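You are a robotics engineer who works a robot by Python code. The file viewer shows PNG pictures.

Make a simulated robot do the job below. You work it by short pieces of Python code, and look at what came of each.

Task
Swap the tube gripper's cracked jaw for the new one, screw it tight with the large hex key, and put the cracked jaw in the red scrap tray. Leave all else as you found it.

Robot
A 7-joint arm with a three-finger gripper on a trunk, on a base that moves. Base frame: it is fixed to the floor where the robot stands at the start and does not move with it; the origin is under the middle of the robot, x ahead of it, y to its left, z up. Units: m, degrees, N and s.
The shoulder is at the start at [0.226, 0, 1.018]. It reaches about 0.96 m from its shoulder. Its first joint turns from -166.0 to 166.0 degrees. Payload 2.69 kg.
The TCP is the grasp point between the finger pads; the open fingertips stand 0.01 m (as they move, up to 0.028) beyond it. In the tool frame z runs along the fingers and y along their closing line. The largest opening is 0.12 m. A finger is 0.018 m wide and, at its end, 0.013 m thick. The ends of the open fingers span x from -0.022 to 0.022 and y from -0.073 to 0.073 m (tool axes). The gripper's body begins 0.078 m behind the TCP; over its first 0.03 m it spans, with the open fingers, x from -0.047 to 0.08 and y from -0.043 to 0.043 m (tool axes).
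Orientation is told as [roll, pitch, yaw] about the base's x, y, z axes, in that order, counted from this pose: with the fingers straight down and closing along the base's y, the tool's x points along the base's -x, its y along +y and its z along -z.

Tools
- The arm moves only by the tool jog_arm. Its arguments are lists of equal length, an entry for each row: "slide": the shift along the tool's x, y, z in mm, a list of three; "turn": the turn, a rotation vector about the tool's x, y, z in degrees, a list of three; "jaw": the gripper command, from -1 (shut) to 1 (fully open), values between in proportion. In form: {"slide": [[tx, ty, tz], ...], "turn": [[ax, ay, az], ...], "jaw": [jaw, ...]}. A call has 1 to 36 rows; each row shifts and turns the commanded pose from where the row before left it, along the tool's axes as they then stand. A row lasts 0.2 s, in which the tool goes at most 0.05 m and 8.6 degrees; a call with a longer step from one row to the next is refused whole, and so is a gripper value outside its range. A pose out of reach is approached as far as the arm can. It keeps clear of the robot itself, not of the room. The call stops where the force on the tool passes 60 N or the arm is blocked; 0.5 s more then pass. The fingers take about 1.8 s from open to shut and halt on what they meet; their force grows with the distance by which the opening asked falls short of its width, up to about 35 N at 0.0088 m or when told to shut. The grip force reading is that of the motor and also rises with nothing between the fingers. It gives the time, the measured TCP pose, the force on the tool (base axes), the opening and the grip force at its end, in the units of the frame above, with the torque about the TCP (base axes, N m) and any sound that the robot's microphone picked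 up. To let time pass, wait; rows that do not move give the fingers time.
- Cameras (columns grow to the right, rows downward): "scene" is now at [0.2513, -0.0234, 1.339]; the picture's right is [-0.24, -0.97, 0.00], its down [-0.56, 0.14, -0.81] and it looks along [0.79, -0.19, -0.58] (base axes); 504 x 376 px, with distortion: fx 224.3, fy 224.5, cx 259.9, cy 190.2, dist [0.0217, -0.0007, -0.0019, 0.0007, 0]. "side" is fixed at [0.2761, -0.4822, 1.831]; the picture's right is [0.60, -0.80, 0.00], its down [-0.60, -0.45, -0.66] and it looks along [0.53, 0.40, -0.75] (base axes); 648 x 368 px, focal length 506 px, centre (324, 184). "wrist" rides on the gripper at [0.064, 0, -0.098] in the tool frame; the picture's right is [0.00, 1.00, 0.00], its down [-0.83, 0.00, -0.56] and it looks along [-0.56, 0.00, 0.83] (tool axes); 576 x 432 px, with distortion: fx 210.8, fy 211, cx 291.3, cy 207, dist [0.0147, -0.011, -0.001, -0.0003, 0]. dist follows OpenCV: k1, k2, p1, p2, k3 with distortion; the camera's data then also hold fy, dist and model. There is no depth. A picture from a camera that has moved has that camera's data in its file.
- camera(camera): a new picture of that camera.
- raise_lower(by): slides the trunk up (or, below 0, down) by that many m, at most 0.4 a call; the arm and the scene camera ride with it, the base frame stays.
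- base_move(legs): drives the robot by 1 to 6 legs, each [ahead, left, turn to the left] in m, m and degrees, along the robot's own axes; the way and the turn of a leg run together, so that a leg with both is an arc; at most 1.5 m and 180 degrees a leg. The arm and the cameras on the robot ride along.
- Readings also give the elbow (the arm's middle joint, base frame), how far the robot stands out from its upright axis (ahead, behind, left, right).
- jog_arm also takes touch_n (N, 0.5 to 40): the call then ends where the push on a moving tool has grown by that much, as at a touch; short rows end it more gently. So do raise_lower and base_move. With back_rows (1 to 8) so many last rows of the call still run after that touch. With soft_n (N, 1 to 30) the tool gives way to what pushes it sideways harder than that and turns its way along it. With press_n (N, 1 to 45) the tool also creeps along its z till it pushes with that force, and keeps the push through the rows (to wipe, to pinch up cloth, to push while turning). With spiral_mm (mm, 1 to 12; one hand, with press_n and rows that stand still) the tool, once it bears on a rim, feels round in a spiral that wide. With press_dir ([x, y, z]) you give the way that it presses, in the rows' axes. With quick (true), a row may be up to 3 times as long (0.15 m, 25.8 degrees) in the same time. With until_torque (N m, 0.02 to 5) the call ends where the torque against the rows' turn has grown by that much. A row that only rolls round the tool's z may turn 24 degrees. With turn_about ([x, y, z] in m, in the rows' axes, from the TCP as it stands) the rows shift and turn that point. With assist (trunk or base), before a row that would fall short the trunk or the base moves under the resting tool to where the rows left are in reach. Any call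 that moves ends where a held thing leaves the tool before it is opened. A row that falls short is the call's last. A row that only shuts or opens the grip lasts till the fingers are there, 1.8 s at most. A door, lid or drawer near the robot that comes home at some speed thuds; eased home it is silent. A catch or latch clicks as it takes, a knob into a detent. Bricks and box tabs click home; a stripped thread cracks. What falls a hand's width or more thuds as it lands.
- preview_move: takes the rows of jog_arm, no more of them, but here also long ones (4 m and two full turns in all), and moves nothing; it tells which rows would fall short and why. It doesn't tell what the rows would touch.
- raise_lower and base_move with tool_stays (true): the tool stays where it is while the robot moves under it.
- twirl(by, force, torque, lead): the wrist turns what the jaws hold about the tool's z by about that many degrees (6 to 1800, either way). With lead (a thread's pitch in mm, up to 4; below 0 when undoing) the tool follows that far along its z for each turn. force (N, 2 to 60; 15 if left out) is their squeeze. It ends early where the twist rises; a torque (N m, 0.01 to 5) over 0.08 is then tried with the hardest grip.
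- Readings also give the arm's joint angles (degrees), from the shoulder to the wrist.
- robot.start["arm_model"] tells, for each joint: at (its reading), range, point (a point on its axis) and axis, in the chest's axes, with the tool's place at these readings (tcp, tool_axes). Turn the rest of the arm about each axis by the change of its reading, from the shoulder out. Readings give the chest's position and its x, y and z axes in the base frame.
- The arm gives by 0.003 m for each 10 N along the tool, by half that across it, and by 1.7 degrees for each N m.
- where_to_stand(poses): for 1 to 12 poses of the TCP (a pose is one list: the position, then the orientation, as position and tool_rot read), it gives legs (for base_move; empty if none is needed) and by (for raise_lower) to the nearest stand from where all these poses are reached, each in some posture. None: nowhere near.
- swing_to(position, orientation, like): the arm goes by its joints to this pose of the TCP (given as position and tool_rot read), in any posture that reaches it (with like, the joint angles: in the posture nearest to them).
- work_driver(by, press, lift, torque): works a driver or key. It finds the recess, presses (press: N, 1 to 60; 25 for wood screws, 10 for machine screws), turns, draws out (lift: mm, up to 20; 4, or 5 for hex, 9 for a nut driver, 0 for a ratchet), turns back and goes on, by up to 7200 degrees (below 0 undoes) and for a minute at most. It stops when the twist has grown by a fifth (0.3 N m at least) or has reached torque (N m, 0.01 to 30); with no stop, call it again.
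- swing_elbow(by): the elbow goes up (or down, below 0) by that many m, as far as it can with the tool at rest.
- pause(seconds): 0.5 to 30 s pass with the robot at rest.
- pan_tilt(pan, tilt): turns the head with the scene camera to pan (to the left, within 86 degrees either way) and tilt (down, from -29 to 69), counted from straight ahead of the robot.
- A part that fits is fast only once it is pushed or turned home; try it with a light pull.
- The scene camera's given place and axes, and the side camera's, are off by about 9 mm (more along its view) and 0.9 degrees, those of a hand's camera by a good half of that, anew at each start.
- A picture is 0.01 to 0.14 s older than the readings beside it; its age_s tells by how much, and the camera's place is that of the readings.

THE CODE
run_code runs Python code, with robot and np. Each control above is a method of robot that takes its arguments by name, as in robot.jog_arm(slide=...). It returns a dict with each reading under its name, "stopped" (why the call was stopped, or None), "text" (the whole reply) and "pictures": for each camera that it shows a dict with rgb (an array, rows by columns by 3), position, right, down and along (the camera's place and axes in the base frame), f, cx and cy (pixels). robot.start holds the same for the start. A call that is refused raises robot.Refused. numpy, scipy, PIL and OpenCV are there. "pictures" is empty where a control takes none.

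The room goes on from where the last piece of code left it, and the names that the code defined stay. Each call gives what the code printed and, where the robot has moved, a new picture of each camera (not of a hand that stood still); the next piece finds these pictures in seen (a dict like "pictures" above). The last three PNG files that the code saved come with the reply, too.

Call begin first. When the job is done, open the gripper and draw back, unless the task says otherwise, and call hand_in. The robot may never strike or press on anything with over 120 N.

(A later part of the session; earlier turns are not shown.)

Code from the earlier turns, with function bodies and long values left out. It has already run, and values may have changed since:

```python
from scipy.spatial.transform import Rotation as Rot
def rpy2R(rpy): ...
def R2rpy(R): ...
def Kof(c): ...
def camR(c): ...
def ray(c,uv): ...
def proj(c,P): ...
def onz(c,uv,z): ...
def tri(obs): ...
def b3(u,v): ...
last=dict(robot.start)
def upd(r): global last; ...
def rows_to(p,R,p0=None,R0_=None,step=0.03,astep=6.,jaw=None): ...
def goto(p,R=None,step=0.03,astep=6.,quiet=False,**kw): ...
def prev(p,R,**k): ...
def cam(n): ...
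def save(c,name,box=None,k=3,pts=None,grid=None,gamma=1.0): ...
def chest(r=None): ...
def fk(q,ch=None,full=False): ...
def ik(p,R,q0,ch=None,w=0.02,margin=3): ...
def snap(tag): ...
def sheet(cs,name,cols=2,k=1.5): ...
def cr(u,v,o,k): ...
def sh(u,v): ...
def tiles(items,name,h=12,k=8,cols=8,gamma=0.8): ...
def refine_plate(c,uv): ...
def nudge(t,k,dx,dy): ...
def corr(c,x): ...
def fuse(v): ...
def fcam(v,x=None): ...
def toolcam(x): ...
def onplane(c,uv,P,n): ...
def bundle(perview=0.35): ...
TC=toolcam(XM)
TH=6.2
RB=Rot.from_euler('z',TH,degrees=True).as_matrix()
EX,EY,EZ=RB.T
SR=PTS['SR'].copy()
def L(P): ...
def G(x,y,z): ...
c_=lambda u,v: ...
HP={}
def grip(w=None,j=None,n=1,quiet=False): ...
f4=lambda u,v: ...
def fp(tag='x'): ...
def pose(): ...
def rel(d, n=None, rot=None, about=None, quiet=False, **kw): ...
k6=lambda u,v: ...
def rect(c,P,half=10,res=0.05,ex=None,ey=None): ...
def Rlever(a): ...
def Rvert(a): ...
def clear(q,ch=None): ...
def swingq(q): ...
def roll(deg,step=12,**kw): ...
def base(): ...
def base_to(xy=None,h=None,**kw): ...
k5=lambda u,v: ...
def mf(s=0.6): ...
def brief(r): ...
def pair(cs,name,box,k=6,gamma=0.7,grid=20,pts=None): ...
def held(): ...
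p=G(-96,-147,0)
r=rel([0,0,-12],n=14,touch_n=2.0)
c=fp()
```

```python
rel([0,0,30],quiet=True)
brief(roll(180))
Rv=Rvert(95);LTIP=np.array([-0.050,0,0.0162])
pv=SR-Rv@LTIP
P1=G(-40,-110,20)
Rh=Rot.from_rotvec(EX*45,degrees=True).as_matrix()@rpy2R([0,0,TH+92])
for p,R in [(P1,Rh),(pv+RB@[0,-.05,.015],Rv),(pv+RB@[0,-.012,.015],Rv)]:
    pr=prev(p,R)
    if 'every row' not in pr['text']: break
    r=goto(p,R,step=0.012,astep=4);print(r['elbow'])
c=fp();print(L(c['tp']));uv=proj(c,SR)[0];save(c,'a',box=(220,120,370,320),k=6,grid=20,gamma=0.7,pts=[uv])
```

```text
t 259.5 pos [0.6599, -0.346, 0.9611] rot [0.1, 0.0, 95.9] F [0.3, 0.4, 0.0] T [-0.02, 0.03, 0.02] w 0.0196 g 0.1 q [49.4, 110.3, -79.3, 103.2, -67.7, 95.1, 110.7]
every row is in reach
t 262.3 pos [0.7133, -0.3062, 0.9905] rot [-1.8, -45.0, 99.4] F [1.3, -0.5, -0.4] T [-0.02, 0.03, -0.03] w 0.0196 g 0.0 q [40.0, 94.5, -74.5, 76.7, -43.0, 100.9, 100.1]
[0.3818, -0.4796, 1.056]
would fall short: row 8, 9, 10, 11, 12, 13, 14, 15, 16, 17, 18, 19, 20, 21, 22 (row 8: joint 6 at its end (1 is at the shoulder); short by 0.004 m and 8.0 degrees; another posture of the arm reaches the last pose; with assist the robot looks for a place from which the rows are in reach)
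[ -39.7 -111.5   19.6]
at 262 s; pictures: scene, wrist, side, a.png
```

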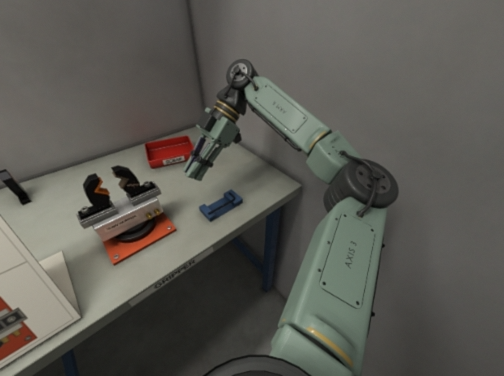

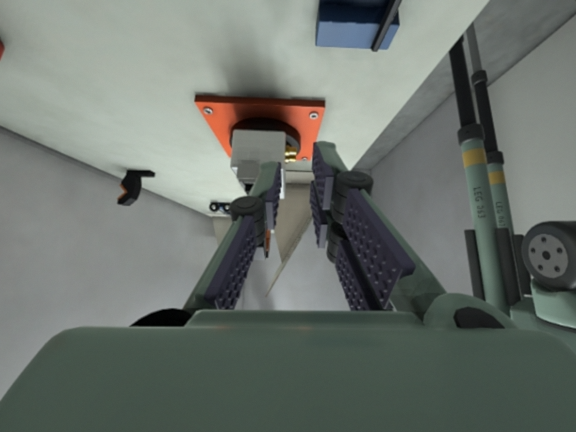

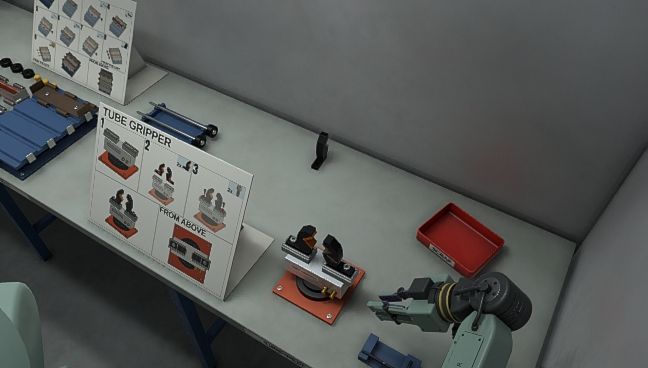

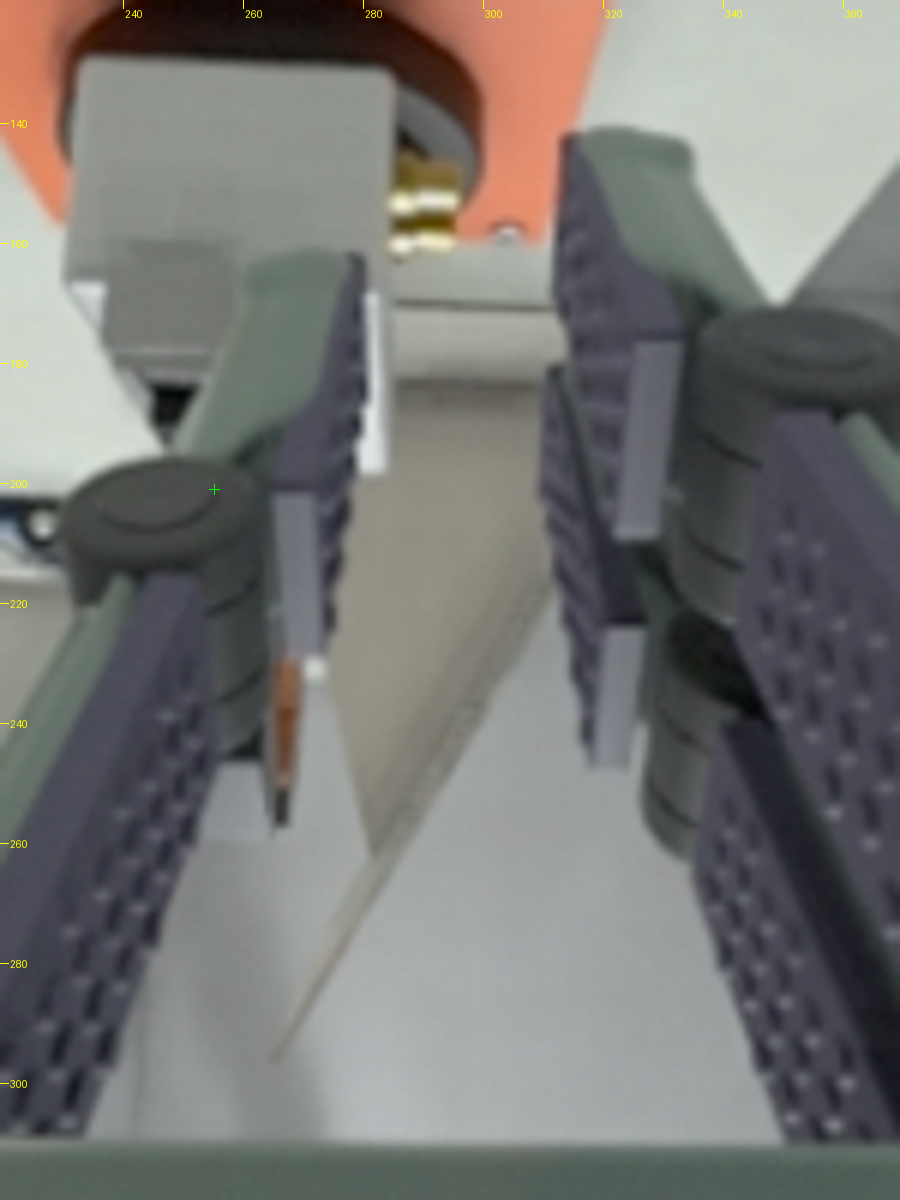

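```python
brief(roll(-180))
for p,R in [(pv+RB@[0,-.05,.015],Rv),(pv+RB@[0,-.012,.015],Rv)]:
    pr=prev(p,R)
    if 'every row' not in pr['text']: break
    r=goto(p,R,step=0.012,astep=4);print(r['elbow'])
c=fp();print(L(c['tp']));uv=proj(c,SR)[0];save(c,'a',box=(220,120,370,320),k=6,grid=20,gamma=0.7,pts=[uv])
```

```text
t 265.7 pos [0.7133, -0.3061, 0.99] rot [1.7, 44.9, -80.6] F [0.0, -0.2, 0.0] T [-0.02, -0.02, 0.02] w 0.0196 g 0.1 q [38.0, 86.4, -66.3, 77.6, -52.0, 105.5, -75.6]
every row is in reach
t 268.5 pos [0.7473, -0.2558, 1.0358] rot [-178.3, 89.8, 102.6] F [0.9, 0.1, -0.7] T [-0.03, -0.02, 0.0] w 0.0196 g 0.0 q [27.5, 75.4, -61.9, 62.1, -22.8, 103.6, -72.9]
[0.4462, -0.4383, 0.9486]
every row is in reach
t 269.8 pos [0.7443, -0.2203, 1.0352] rot [-162.7, 89.9, 118.2] F [-0.6, 0.9, -0.3] T [0.0, 0.0, -0.02] w 0.0196 g 0.1 q [28.1, 73.5, -62.3, 69.6, -23.8, 97.7, -71.2]
[0.4408, -0.4332, 0.9375]
[  1.5 -28.6  65.4]
at 270 s; pictures: scene, wrist, side, a.png
```

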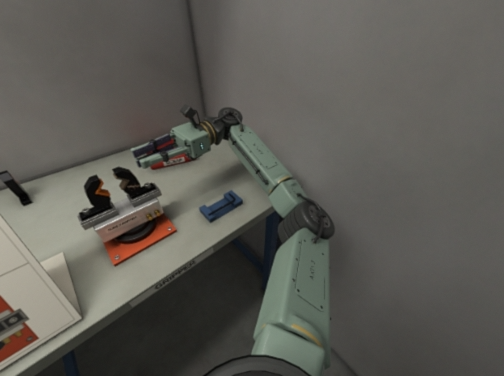

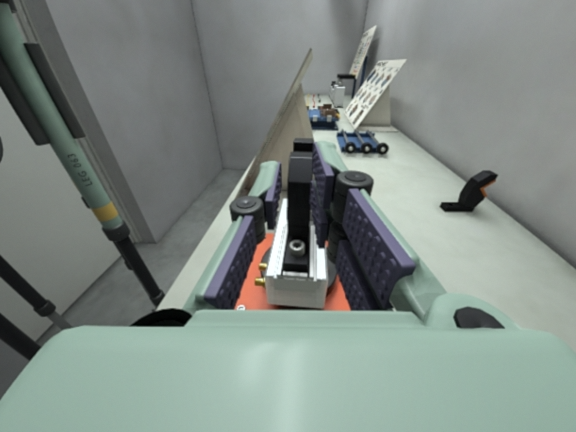

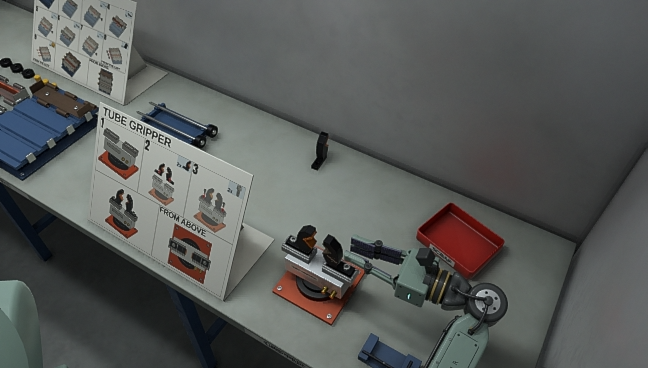

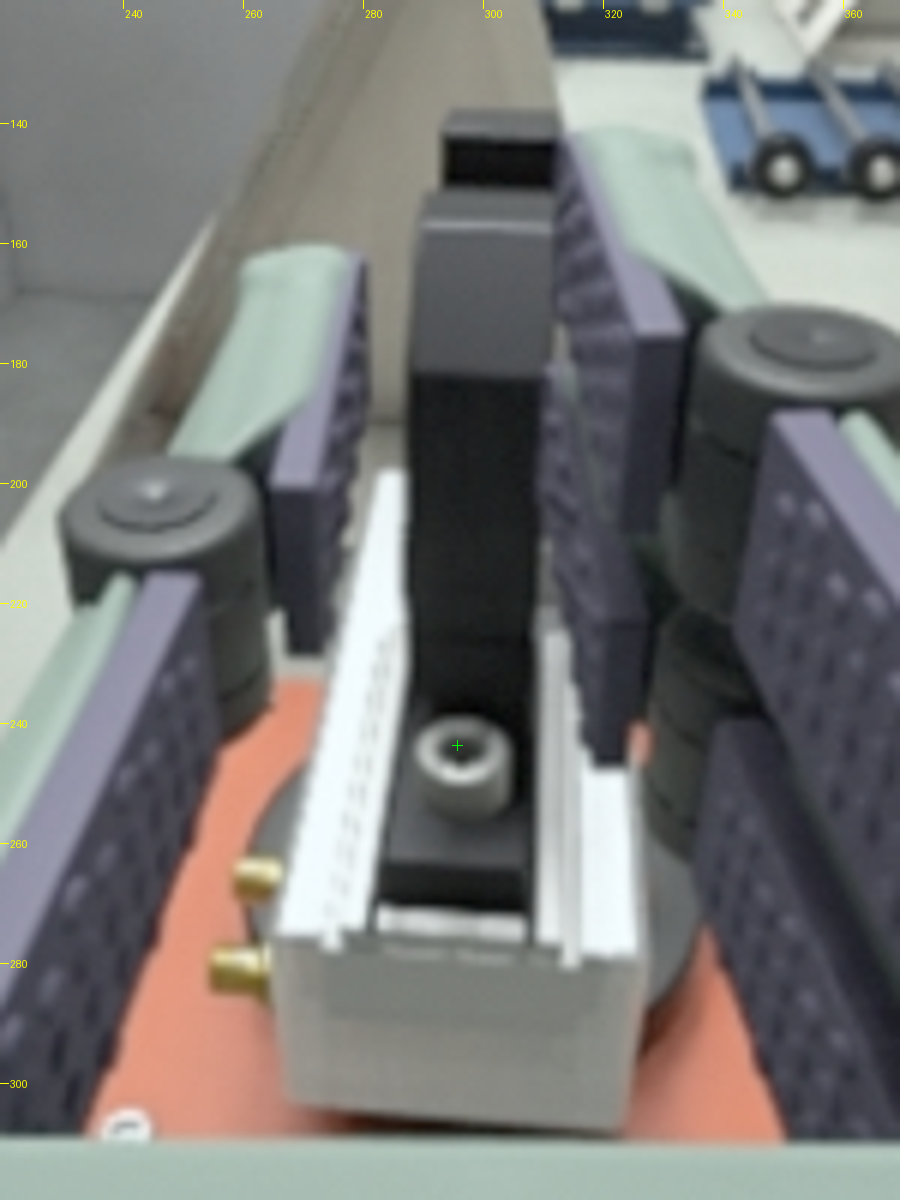

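```python
VV=c
SC=G(1.0,-0.1,-1.0)
def elbow_to(z):
    d=z-last['elbow'][2]
    if abs(d)>0.015:
        r=upd(robot.swing_elbow(by=float(d)));print('elbow',r['elbow'],r['joint angles'],r['stopped'])
def go(p,R,**k):
    R=np.array(R,float)
    if R.shape==(3,): R=rpy2R(R)
    sl,tu,j=rows_to(p,R,step=0.05,astep=8.5)
    t=robot.preview_move(slide=sl[:36],turn=tu[:36],jaw=j[:36])['text']
    if 'every row' not in t: raise RuntimeError(t)
    k.setdefault('step',0.012);k.setdefault('astep',4)
    r=goto(p,R,**k)
    if r['stopped'] and 'touch_n' not in k: raise RuntimeError(r['stopped'])
    return r
rel(RB@[0,-40,0],quiet=True)
elbow_to(1.05)
go(G(-70,-130,0),[0,0,TH+270],quiet=True);print(last['elbow'])
roll(180)
p=G(-96,-147,0);go([p[0],p[1],0.91],[0,0,TH+90])
c=fp();save(c,'a',box=(220,60,380,260),k=6,grid=20,gamma=0.7)
```

```text
elbow [0.4377, -0.4505, 1.0586] [30.8, 97.1, -99.3, 61.4, 9.8, 101.6, -94.7] None
[0.3434, -0.4561, 1.1892]
t 282.1 pos [0.6621, -0.3473, 0.9104] rot [-0.2, 0.2, 96.4] F [0.1, 0.8, 0.6] T [-0.01, -0.01, 0.05] w 0.0196 g 0.2 q [49.8, 109.6, -85.7, 106.7, -70.3, 88.4, 110.9]
at 282 s; pictures: scene, wrist, side, a.png
```

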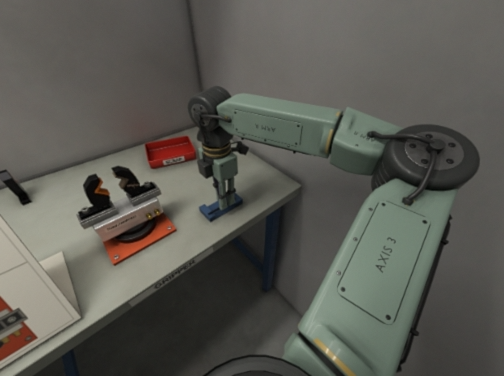

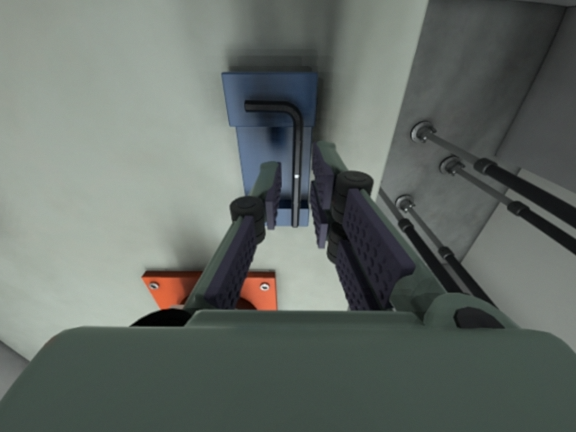

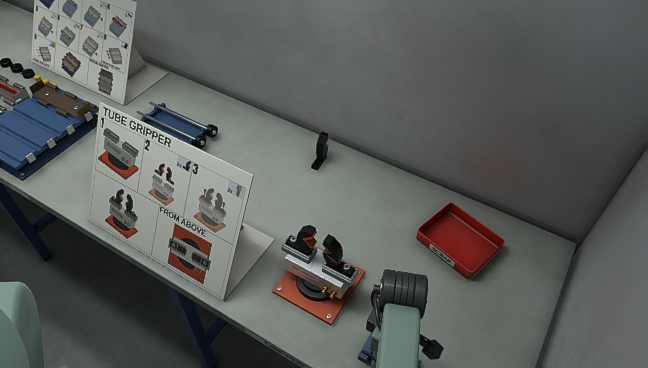

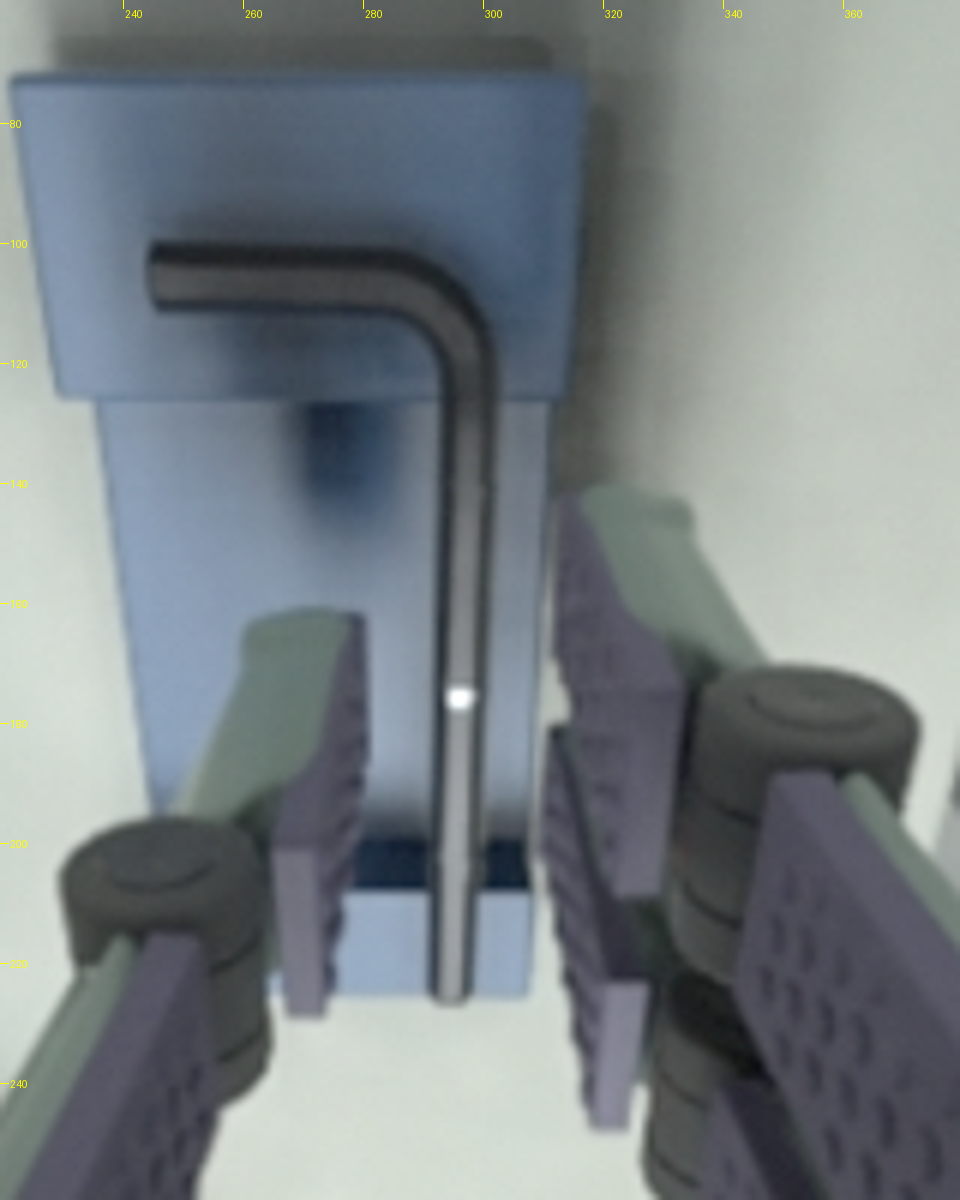

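```python
dz=(0.8875-c['tp'][2])*1000
r=rel([0,0,dz],n=8,touch_n=3)
grip(0.010,n=2,quiet=True);grip(0.0042,n=4)
Ka=fp();print(Ka['tp'],L(Ka['tp']))
rel([0,0,25],n=6,quiet=True)
go(G(-30,-130,-30),[0,0,TH+90],quiet=True)
if held(): brief(roll(-180,step=7))
if held(): go(pv+RB@[0,-.07,.012],Rv,astep=3);elbow_to(1.05)
if held(): go(pv+RB@[0.001,-.015,.012],Rv)
Kb=fp();pair([Ka,Kb],'a',(220,70,370,290),k=6)
```

```text
t 284.1 pos [0.6602, -0.3475, 0.8865] rot [0.1, 0.2, 96.3] F [-0.5, -0.4, 0.2] T [-0.02, 0.01, -0.02] w 0.0196 g 0.1 q [49.6, 107.4, -87.2, 107.9, -72.9, 87.3, 111.7]
t 286.3 pos [0.6603, -0.3465, 0.8875] rot [-0.4, -0.1, 96.4] F [-0.17, -0.23, -0.01] T [-0.01, 0.01, 0.0] w 0.0072 g 10.2 q [49.9, 107.2, -87.0, 107.9, -72.7, 87.1, 111.6]
[ 0.6604 -0.3468  0.8873] [ -95.9 -146.2  -83.4]
t 295.4 pos [0.7252, -0.3246, 0.942] rot [-0.1, -0.1, -84.0] F [0.2, -0.3, 0.1] T [-0.01, -0.01, -0.02] w 0.0072 g 10.2 q [36.8, 103.3, -79.1, 93.0, -76.0, 100.0, -67.4]
t 301.8 pos [0.7515, -0.2774, 1.0319] rot [-76.6, 89.5, -155.3] F [0.0, 0.3, 0.5] T [-0.02, -0.01, -0.02] w 0.0072 g 9.8 q [26.5, 77.0, -61.9, 56.6, -22.4, 107.5, -73.9]
elbow [0.4383, -0.4493, 1.0478] [29.9, 95.6, -97.7, 56.9, 8.2, 105.0, -93.1] None
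t 304.6 pos [0.7463, -0.223, 1.0325] rot [-9.1, 89.7, -87.8] F [0.4, -0.7, 0.1] T [-0.02, 0.0, -0.04] w 0.0072 g 9.8 q [31.8, 95.8, -96.1, 68.4, 7.1, 95.4, -93.5]
at 305 s; pictures: scene, wrist, side, a.png
```

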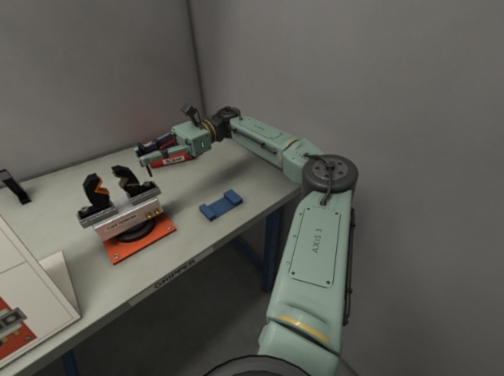

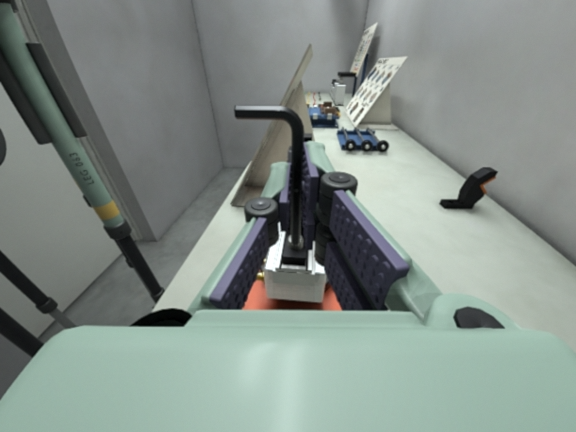

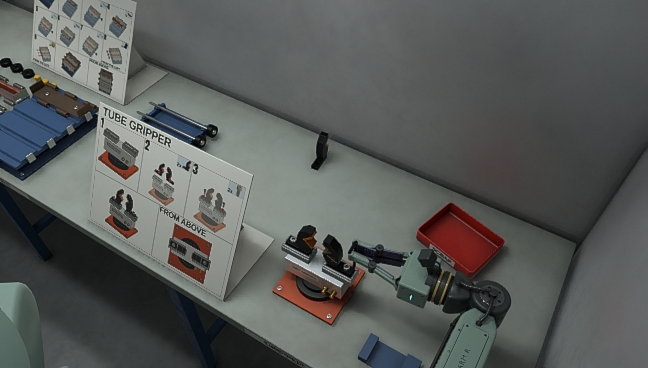

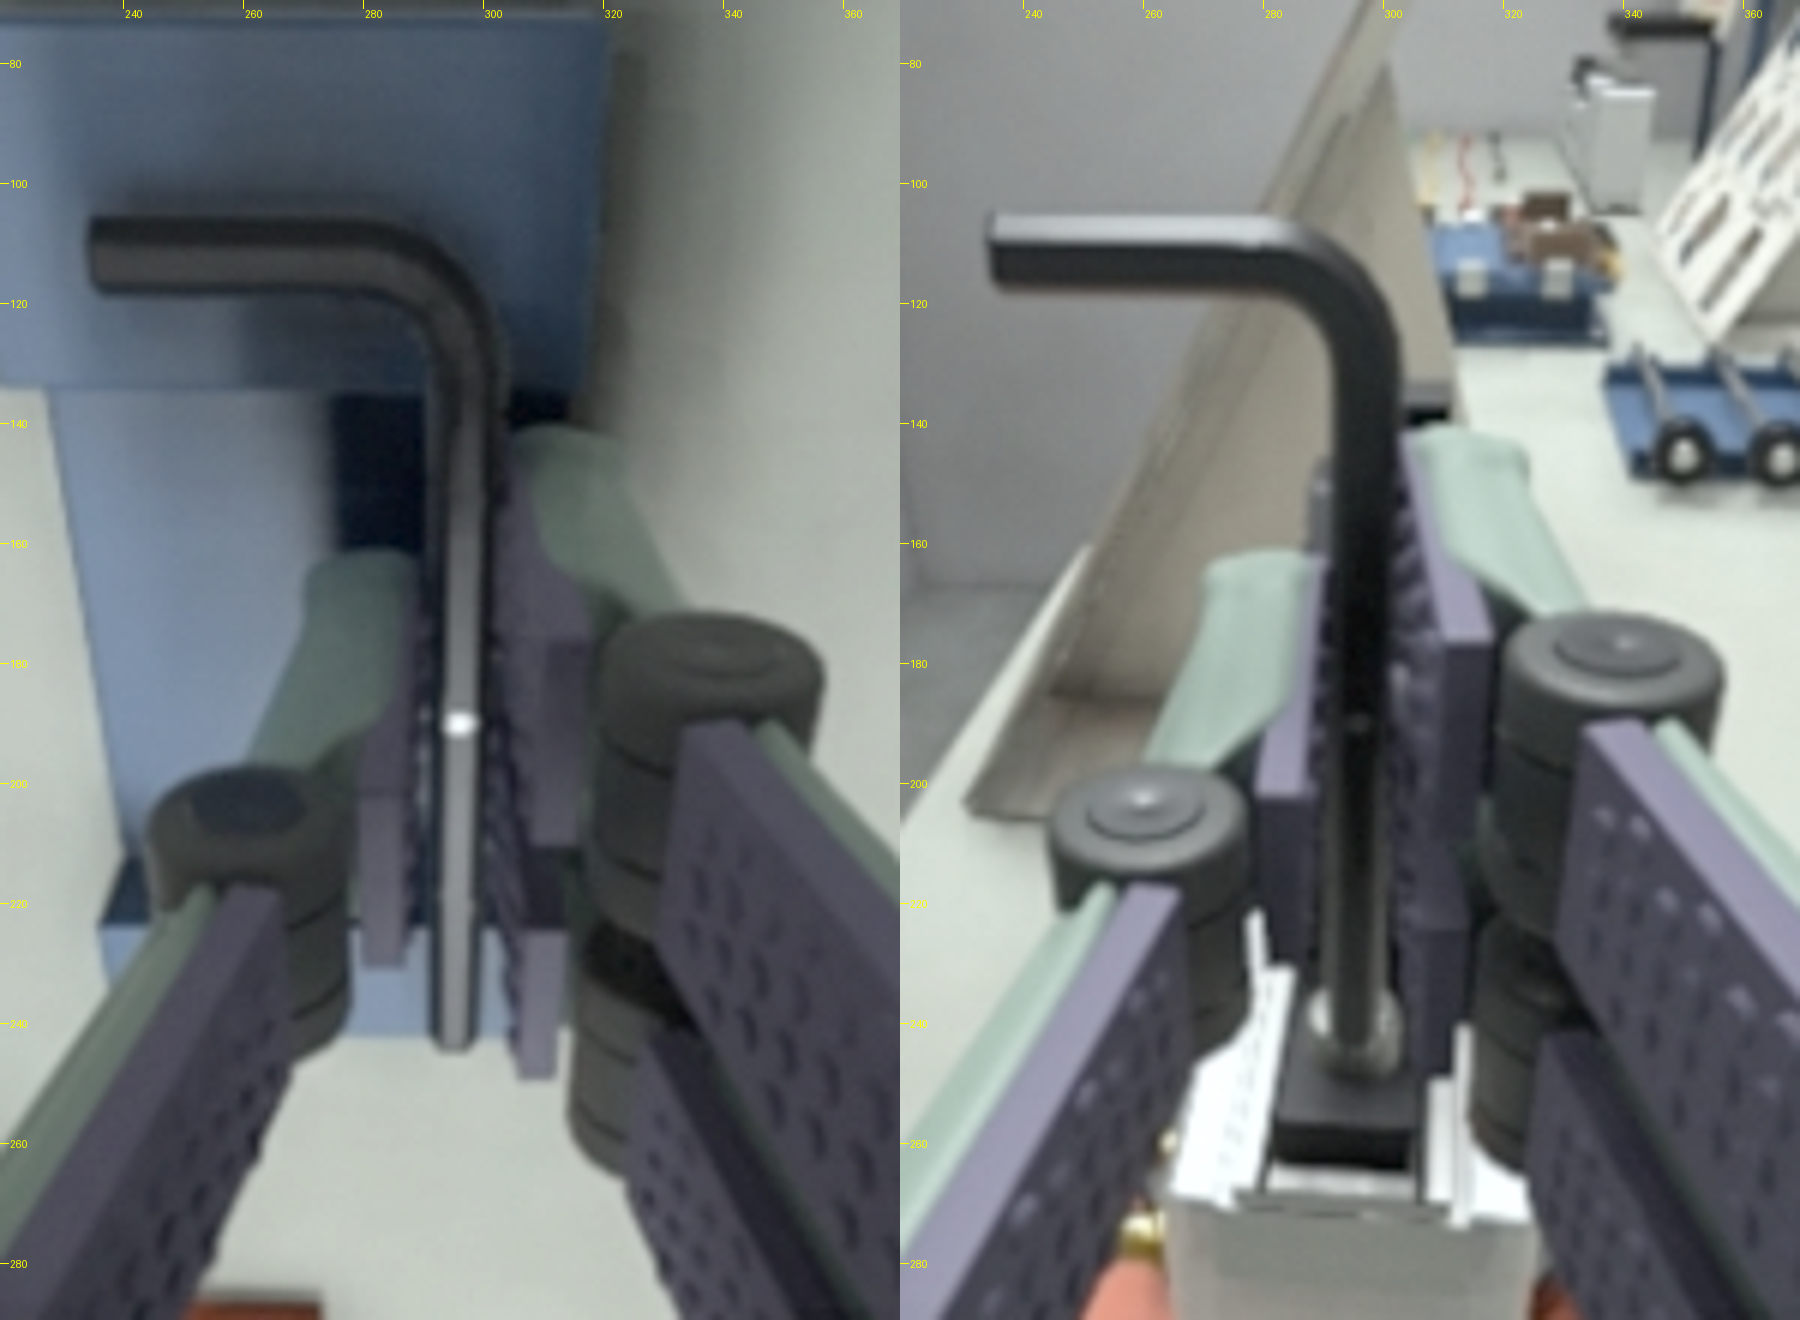

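```python
k6=lambda u,v:cr(u,v,(220,70),6)
LTIP=onplane(TC,k6(455,1040),[0,0,0.0162],[0,0,1]);print(LTIP*1000, onplane(TC,k6(90,255),[0,0,0.0162],[0,0,1])*1000)
def tipL(c,T=None): 
    T=LTIP if T is None else T
    return L(c['tp']+c['tR']@T)
def servo_tip(target,T,R=None,it=2,**kw):
    for i in range(it):
        c=fp();d=(target-(c['tp']+c['tR']@T))*1000
        rot=None if R is None else Rot.from_matrix(R@c['tR'].T).as_rotvec(degrees=True)
        if np.linalg.norm(d)<0.4 and (rot is None or np.linalg.norm(rot)<0.25): return c
        r=rel(d,n=int(max(2,np.linalg.norm(d)/4,0 if rot is None else np.linalg.norm(rot)/3)),rot=rot,about=T,quiet=True,**kw)
        if r['stopped']: break
    return fp()
grip(0.002,n=2)
c=servo_tip(SC+[0,0,.003],LTIP,Rv,touch_n=4);print(tipL(c),c['tR'].round(4))
save(c,'a',box=(265,215,325,275),k=16,grid=10,gamma=0.6,pts=proj(c,[SC,c['tp']+c['tR']@LTIP]))
```

```text
[-52.6848   0.2383  16.2   ] [ 39.5557 -32.7029  16.2   ]
t 309.9 pos [0.7462, -0.2234, 1.0325] rot [-13.0, 89.8, -91.7] F [0.0, 0.03, -0.2] T [-0.02, 0.01, 0.0] w 0.0072 g 10.0 q [31.8, 95.8, -96.1, 68.3, 7.1, 95.4, -93.5]
[ 1.6 -1.   2.6] [[-0.0049  0.9809 -0.1943]
 [-0.0034  0.1943  0.9809]
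 [ 1.      0.0055  0.0023]]
at 312 s; pictures: scene, wrist, side, a.png
```

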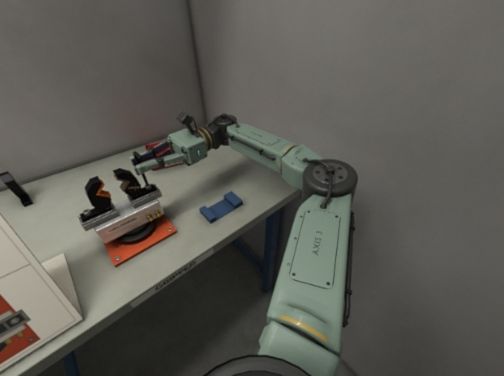

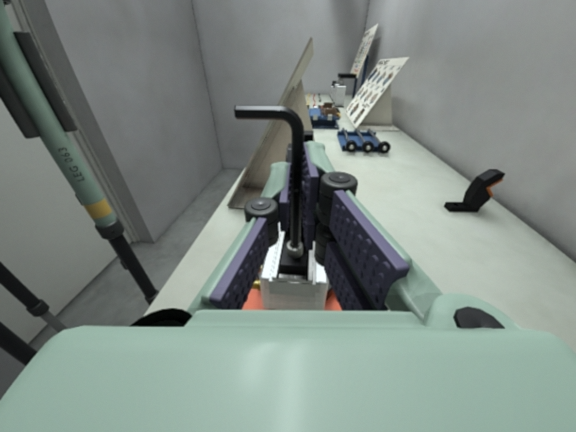

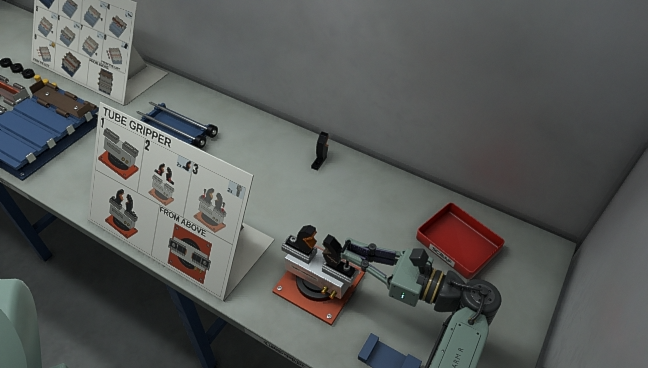

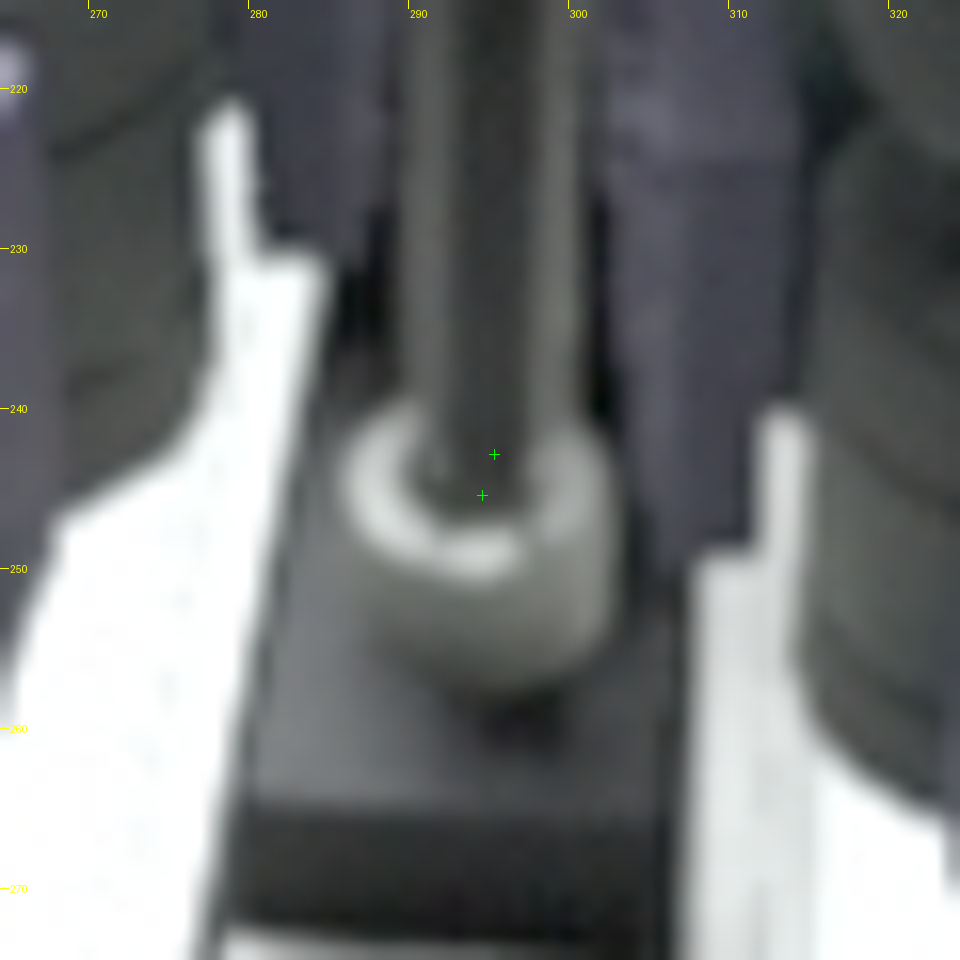

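```python
rel(RB@[-0.6,1.0,0],n=2,quiet=True)
f0=mf()
r=rel([0,0,-10],n=16,touch_n=2.5)
c=fp();print(tipL(c),mf()-f0)
save(c,'a',box=(265,215,325,275),k=16,grid=10,gamma=0.6,pts=proj(c,[SC,c['tp']+c['tR']@LTIP]))
```

```text
t 314.9 pos [0.7428, -0.2063, 1.0233] rot [117.2, 89.6, 38.3] F [0.3, 1.1, 1.0] T [-0.02, -0.05, -0.04] w 0.0072 g 9.7 q [32.4, 93.9, -96.2, 71.7, 5.6, 92.5, -95.0]
   | stopped in row 7: the force on the tool changed by as much as was asked; the commanded pose now lies on the row's line, as far along as the tool got
[ 0.8  0.4 -0.2] [ 0.42 -0.25  0.21]
at 316 s; pictures: scene, wrist, side, a.png
```

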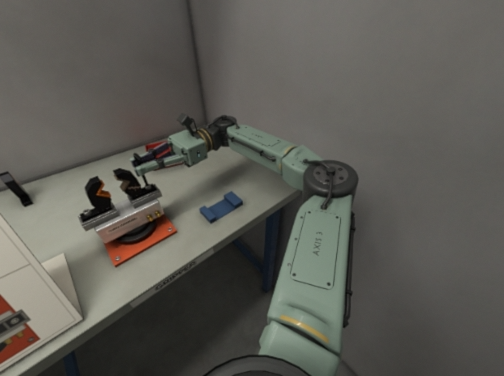

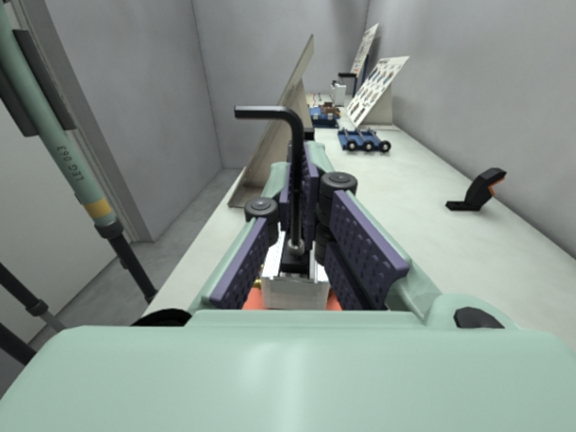

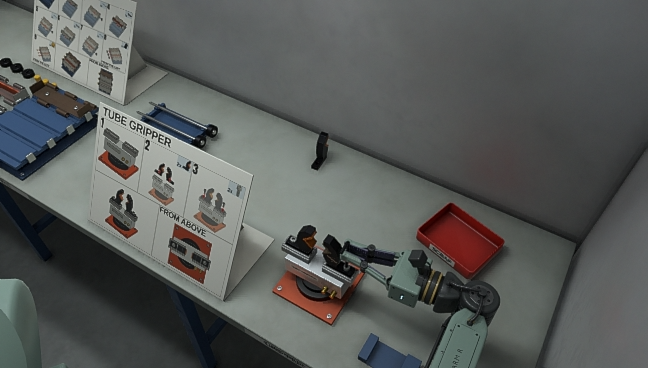

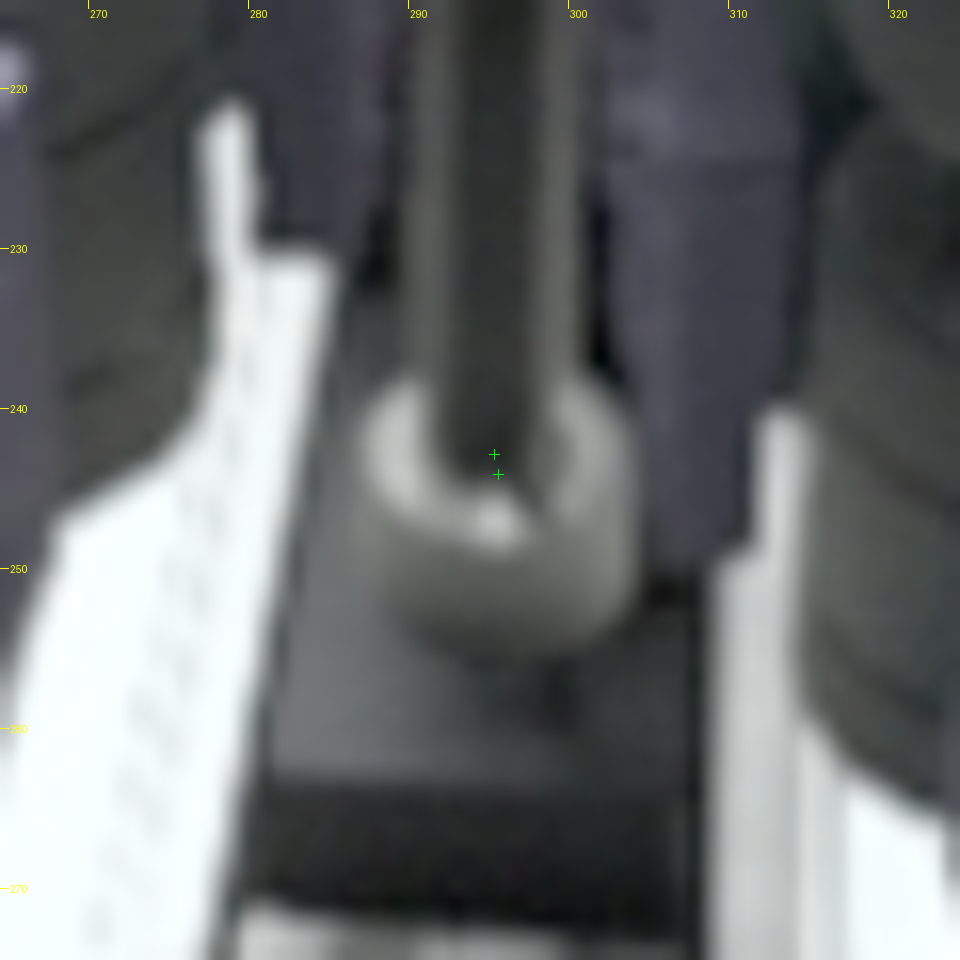

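```python
def st(T=None,s=0.6,lab=''):
    f=mf(s);c=fp();print(lab,'tip',tipL(c,T),'F',(RB.T@f).round(1),'T',(RB.T@np.array(last['torque'])).round(2),'w',last['gripper_width'],'g',last['grasp_force']);return c
for i in range(4):
    rel([0,0,-0.5],n=1,quiet=True);c=st()
    if last['mean force'][2]>4: break
save(c,'a',box=(265,215,325,275),k=16,grid=10,gamma=0.6,pts=proj(c,[SC,c['tp']+c['tR']@LTIP]))
```

```text
tip [ 0.8  0.4 -0.2] F [ 0.2 -0.3  0.4] T [ 0.02 -0.03 -0.01] w 0.0072 g 9.3
 tip [ 0.9  0.1 -0.5] F [ 0.8 -0.9  2.3] T [-0.   -0.04 -0.02] w 0.0072 g 9.9
 tip [ 1.  -0.1 -2.8] F [ 0.8 -0.7  1. ] T [-0.08 -0.05  0.  ] w 0.0072 g 9.5
 tip [ 1.1 -0.  -2.7] F [-0.1 -0.   0.2] T [-0.01 -0.01  0.01] w 0.0072 g 9.5
at 319 s; pictures: scene, wrist, side, a.png
```

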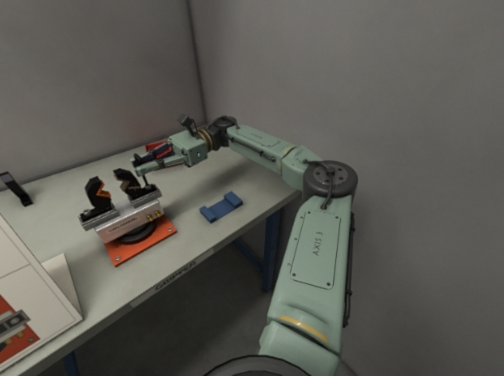

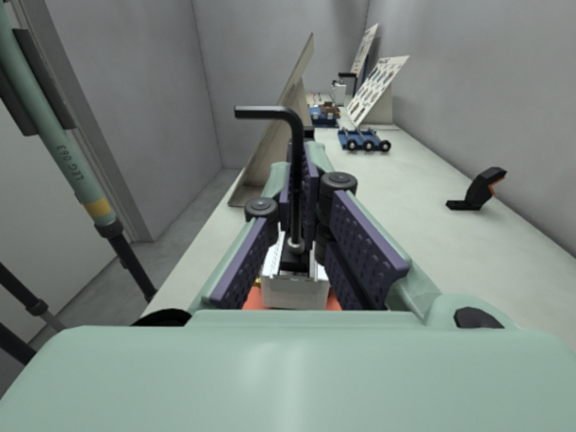

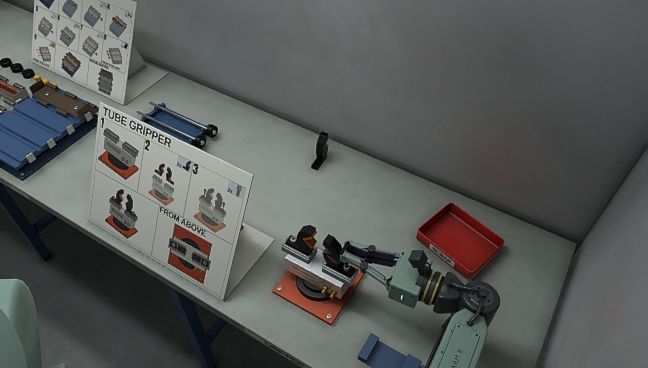

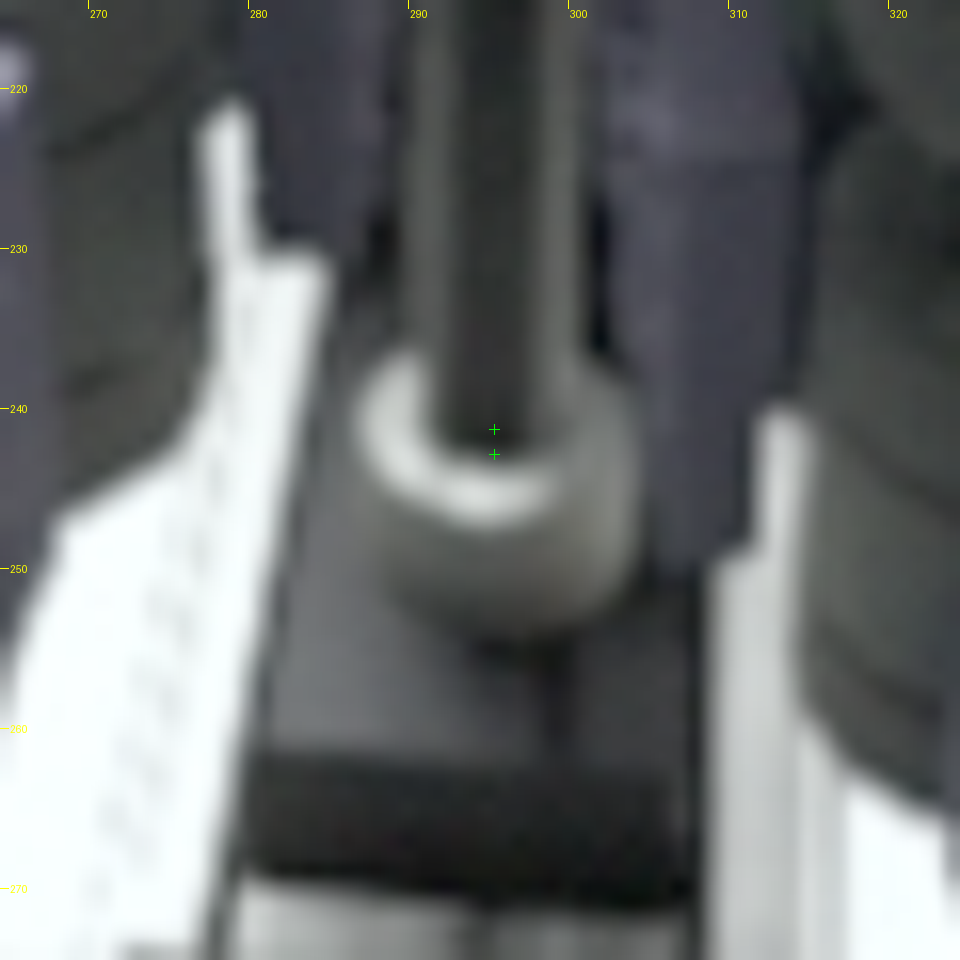

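```python
for i in range(8):
    rel([0,0,-0.6],n=1,quiet=True);c=st()
    if last['mean force'][2]>4: break
save(c,'a',box=(265,215,325,275),k=16,grid=10,gamma=0.6,pts=proj(c,[SC,c['tp']+c['tR']@LTIP]))
```

```text
tip [ 0.7 -0.1 -3.7] F [ 0.4  0.  -0.2] T [0.   0.01 0.01] w 0.0072 g 9.2
 tip [ 0.7 -0.1 -3.5] F [ 0.1  0.4 -0.6] T [-0.03  0.   -0.01] w 0.0072 g 9.8
 tip [ 0.2  0.3 -3.8] F [ 0.   0.2 -0.1] T [ 0.02 -0.01  0.03] w 0.0072 g 9.7
 tip [ 0.3  0.3 -3.7] F [ 0.  -0.   0.2] T [-0.02  0.    0.02] w 0.0072 g 10.1
 tip [ 0.9 -0.4 -5.5] F [ 0.1 -0.3  0.4] T [ 0.04 -0.03  0.01] w 0.0072 g 10.0
 tip [ 0.8 -0.3 -5.6] F [ 0.3 -0.6  3. ] T [ 0.04  0.01 -0.03] w 0.0072 g 10.8
 tip [ 0.8 -0.3 -5.6] F [ 0.3 -0.2  2.9] T [ 0.02 -0.02  0.02] w 0.0072 g 9.8
 tip [ 0.7  0.5 -5.7] F [ 0.4 -0.6  4.4] T [ 0.02  0.01 -0.02] w 0.0072 g 10.0
at 327 s; pictures: scene, wrist, side, a.png
```

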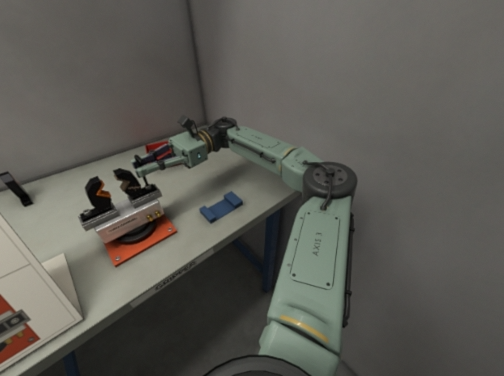

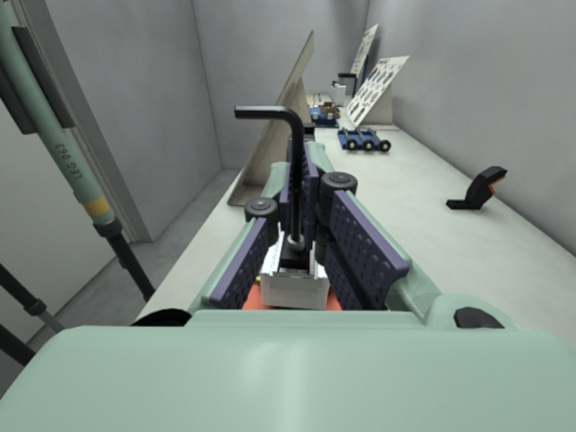

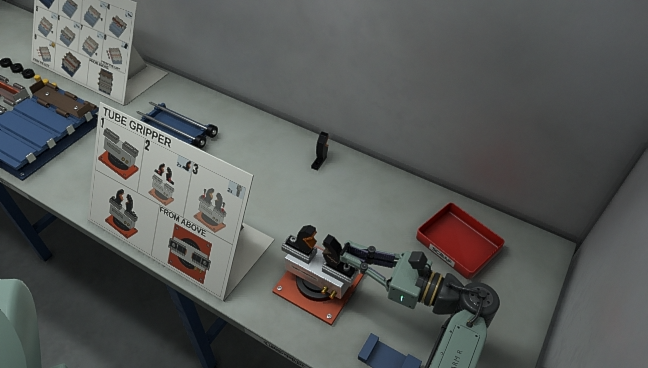

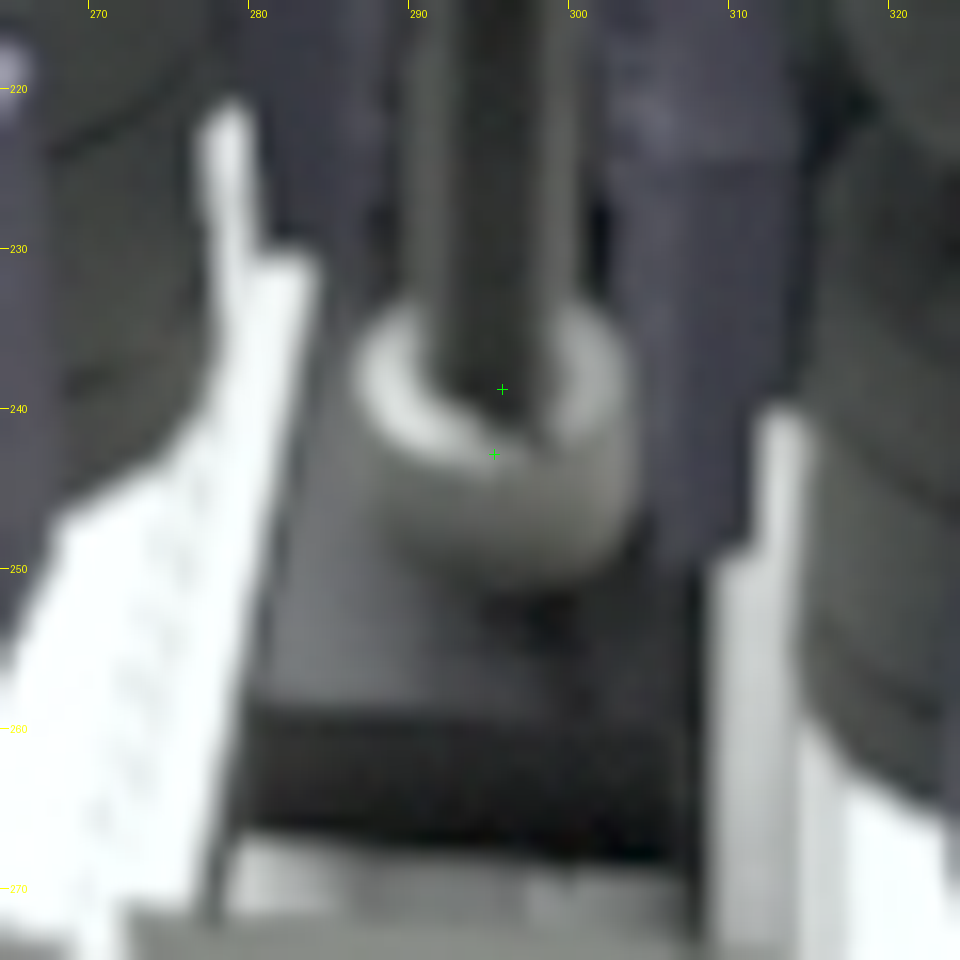

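```python
SC=G(0.7,0.0,-0.5); VPOSE=(c['tp'].copy(),c['tR'].copy())
rel([0,0,0.8],n=1,quiet=True)
cs=[fp()]
for w in (0.011,0.016,0.022):
    grip(w,n=4);mf(1.0);cs.append(fp())
pair(cs,'a',(220,90,330,270),k=4)
```

```text
t 328.4 pos [0.7442, -0.2076, 1.017] rot [36.7, 90.0, -42.1] F [-0.11, -0.18, 0.62] T [0.01, 0.0, 0.03] w 0.0113 g 0.0 q [32.3, 93.5, -96.4, 71.5, 5.1, 92.6, -95.0]
t 330.6 pos [0.7442, -0.2076, 1.017] rot [46.3, 90.0, -32.6] F [-0.16, 0.06, -0.14] T [0.01, -0.01, 0.04] w 0.0162 g 0.1 q [32.3, 93.5, -96.4, 71.5, 5.1, 92.6, -95.0]
t 332.9 pos [0.7442, -0.2076, 1.017] rot [47.5, 90.0, -31.3] F [-0.2, 0.35, 0.16] T [0.0, 0.02, 0.01] w 0.0226 g 0.0 q [32.3, 93.5, -96.4, 71.5, 5.1, 92.6, -95.0]
at 334 s; pictures: scene, wrist, side, a.png
```

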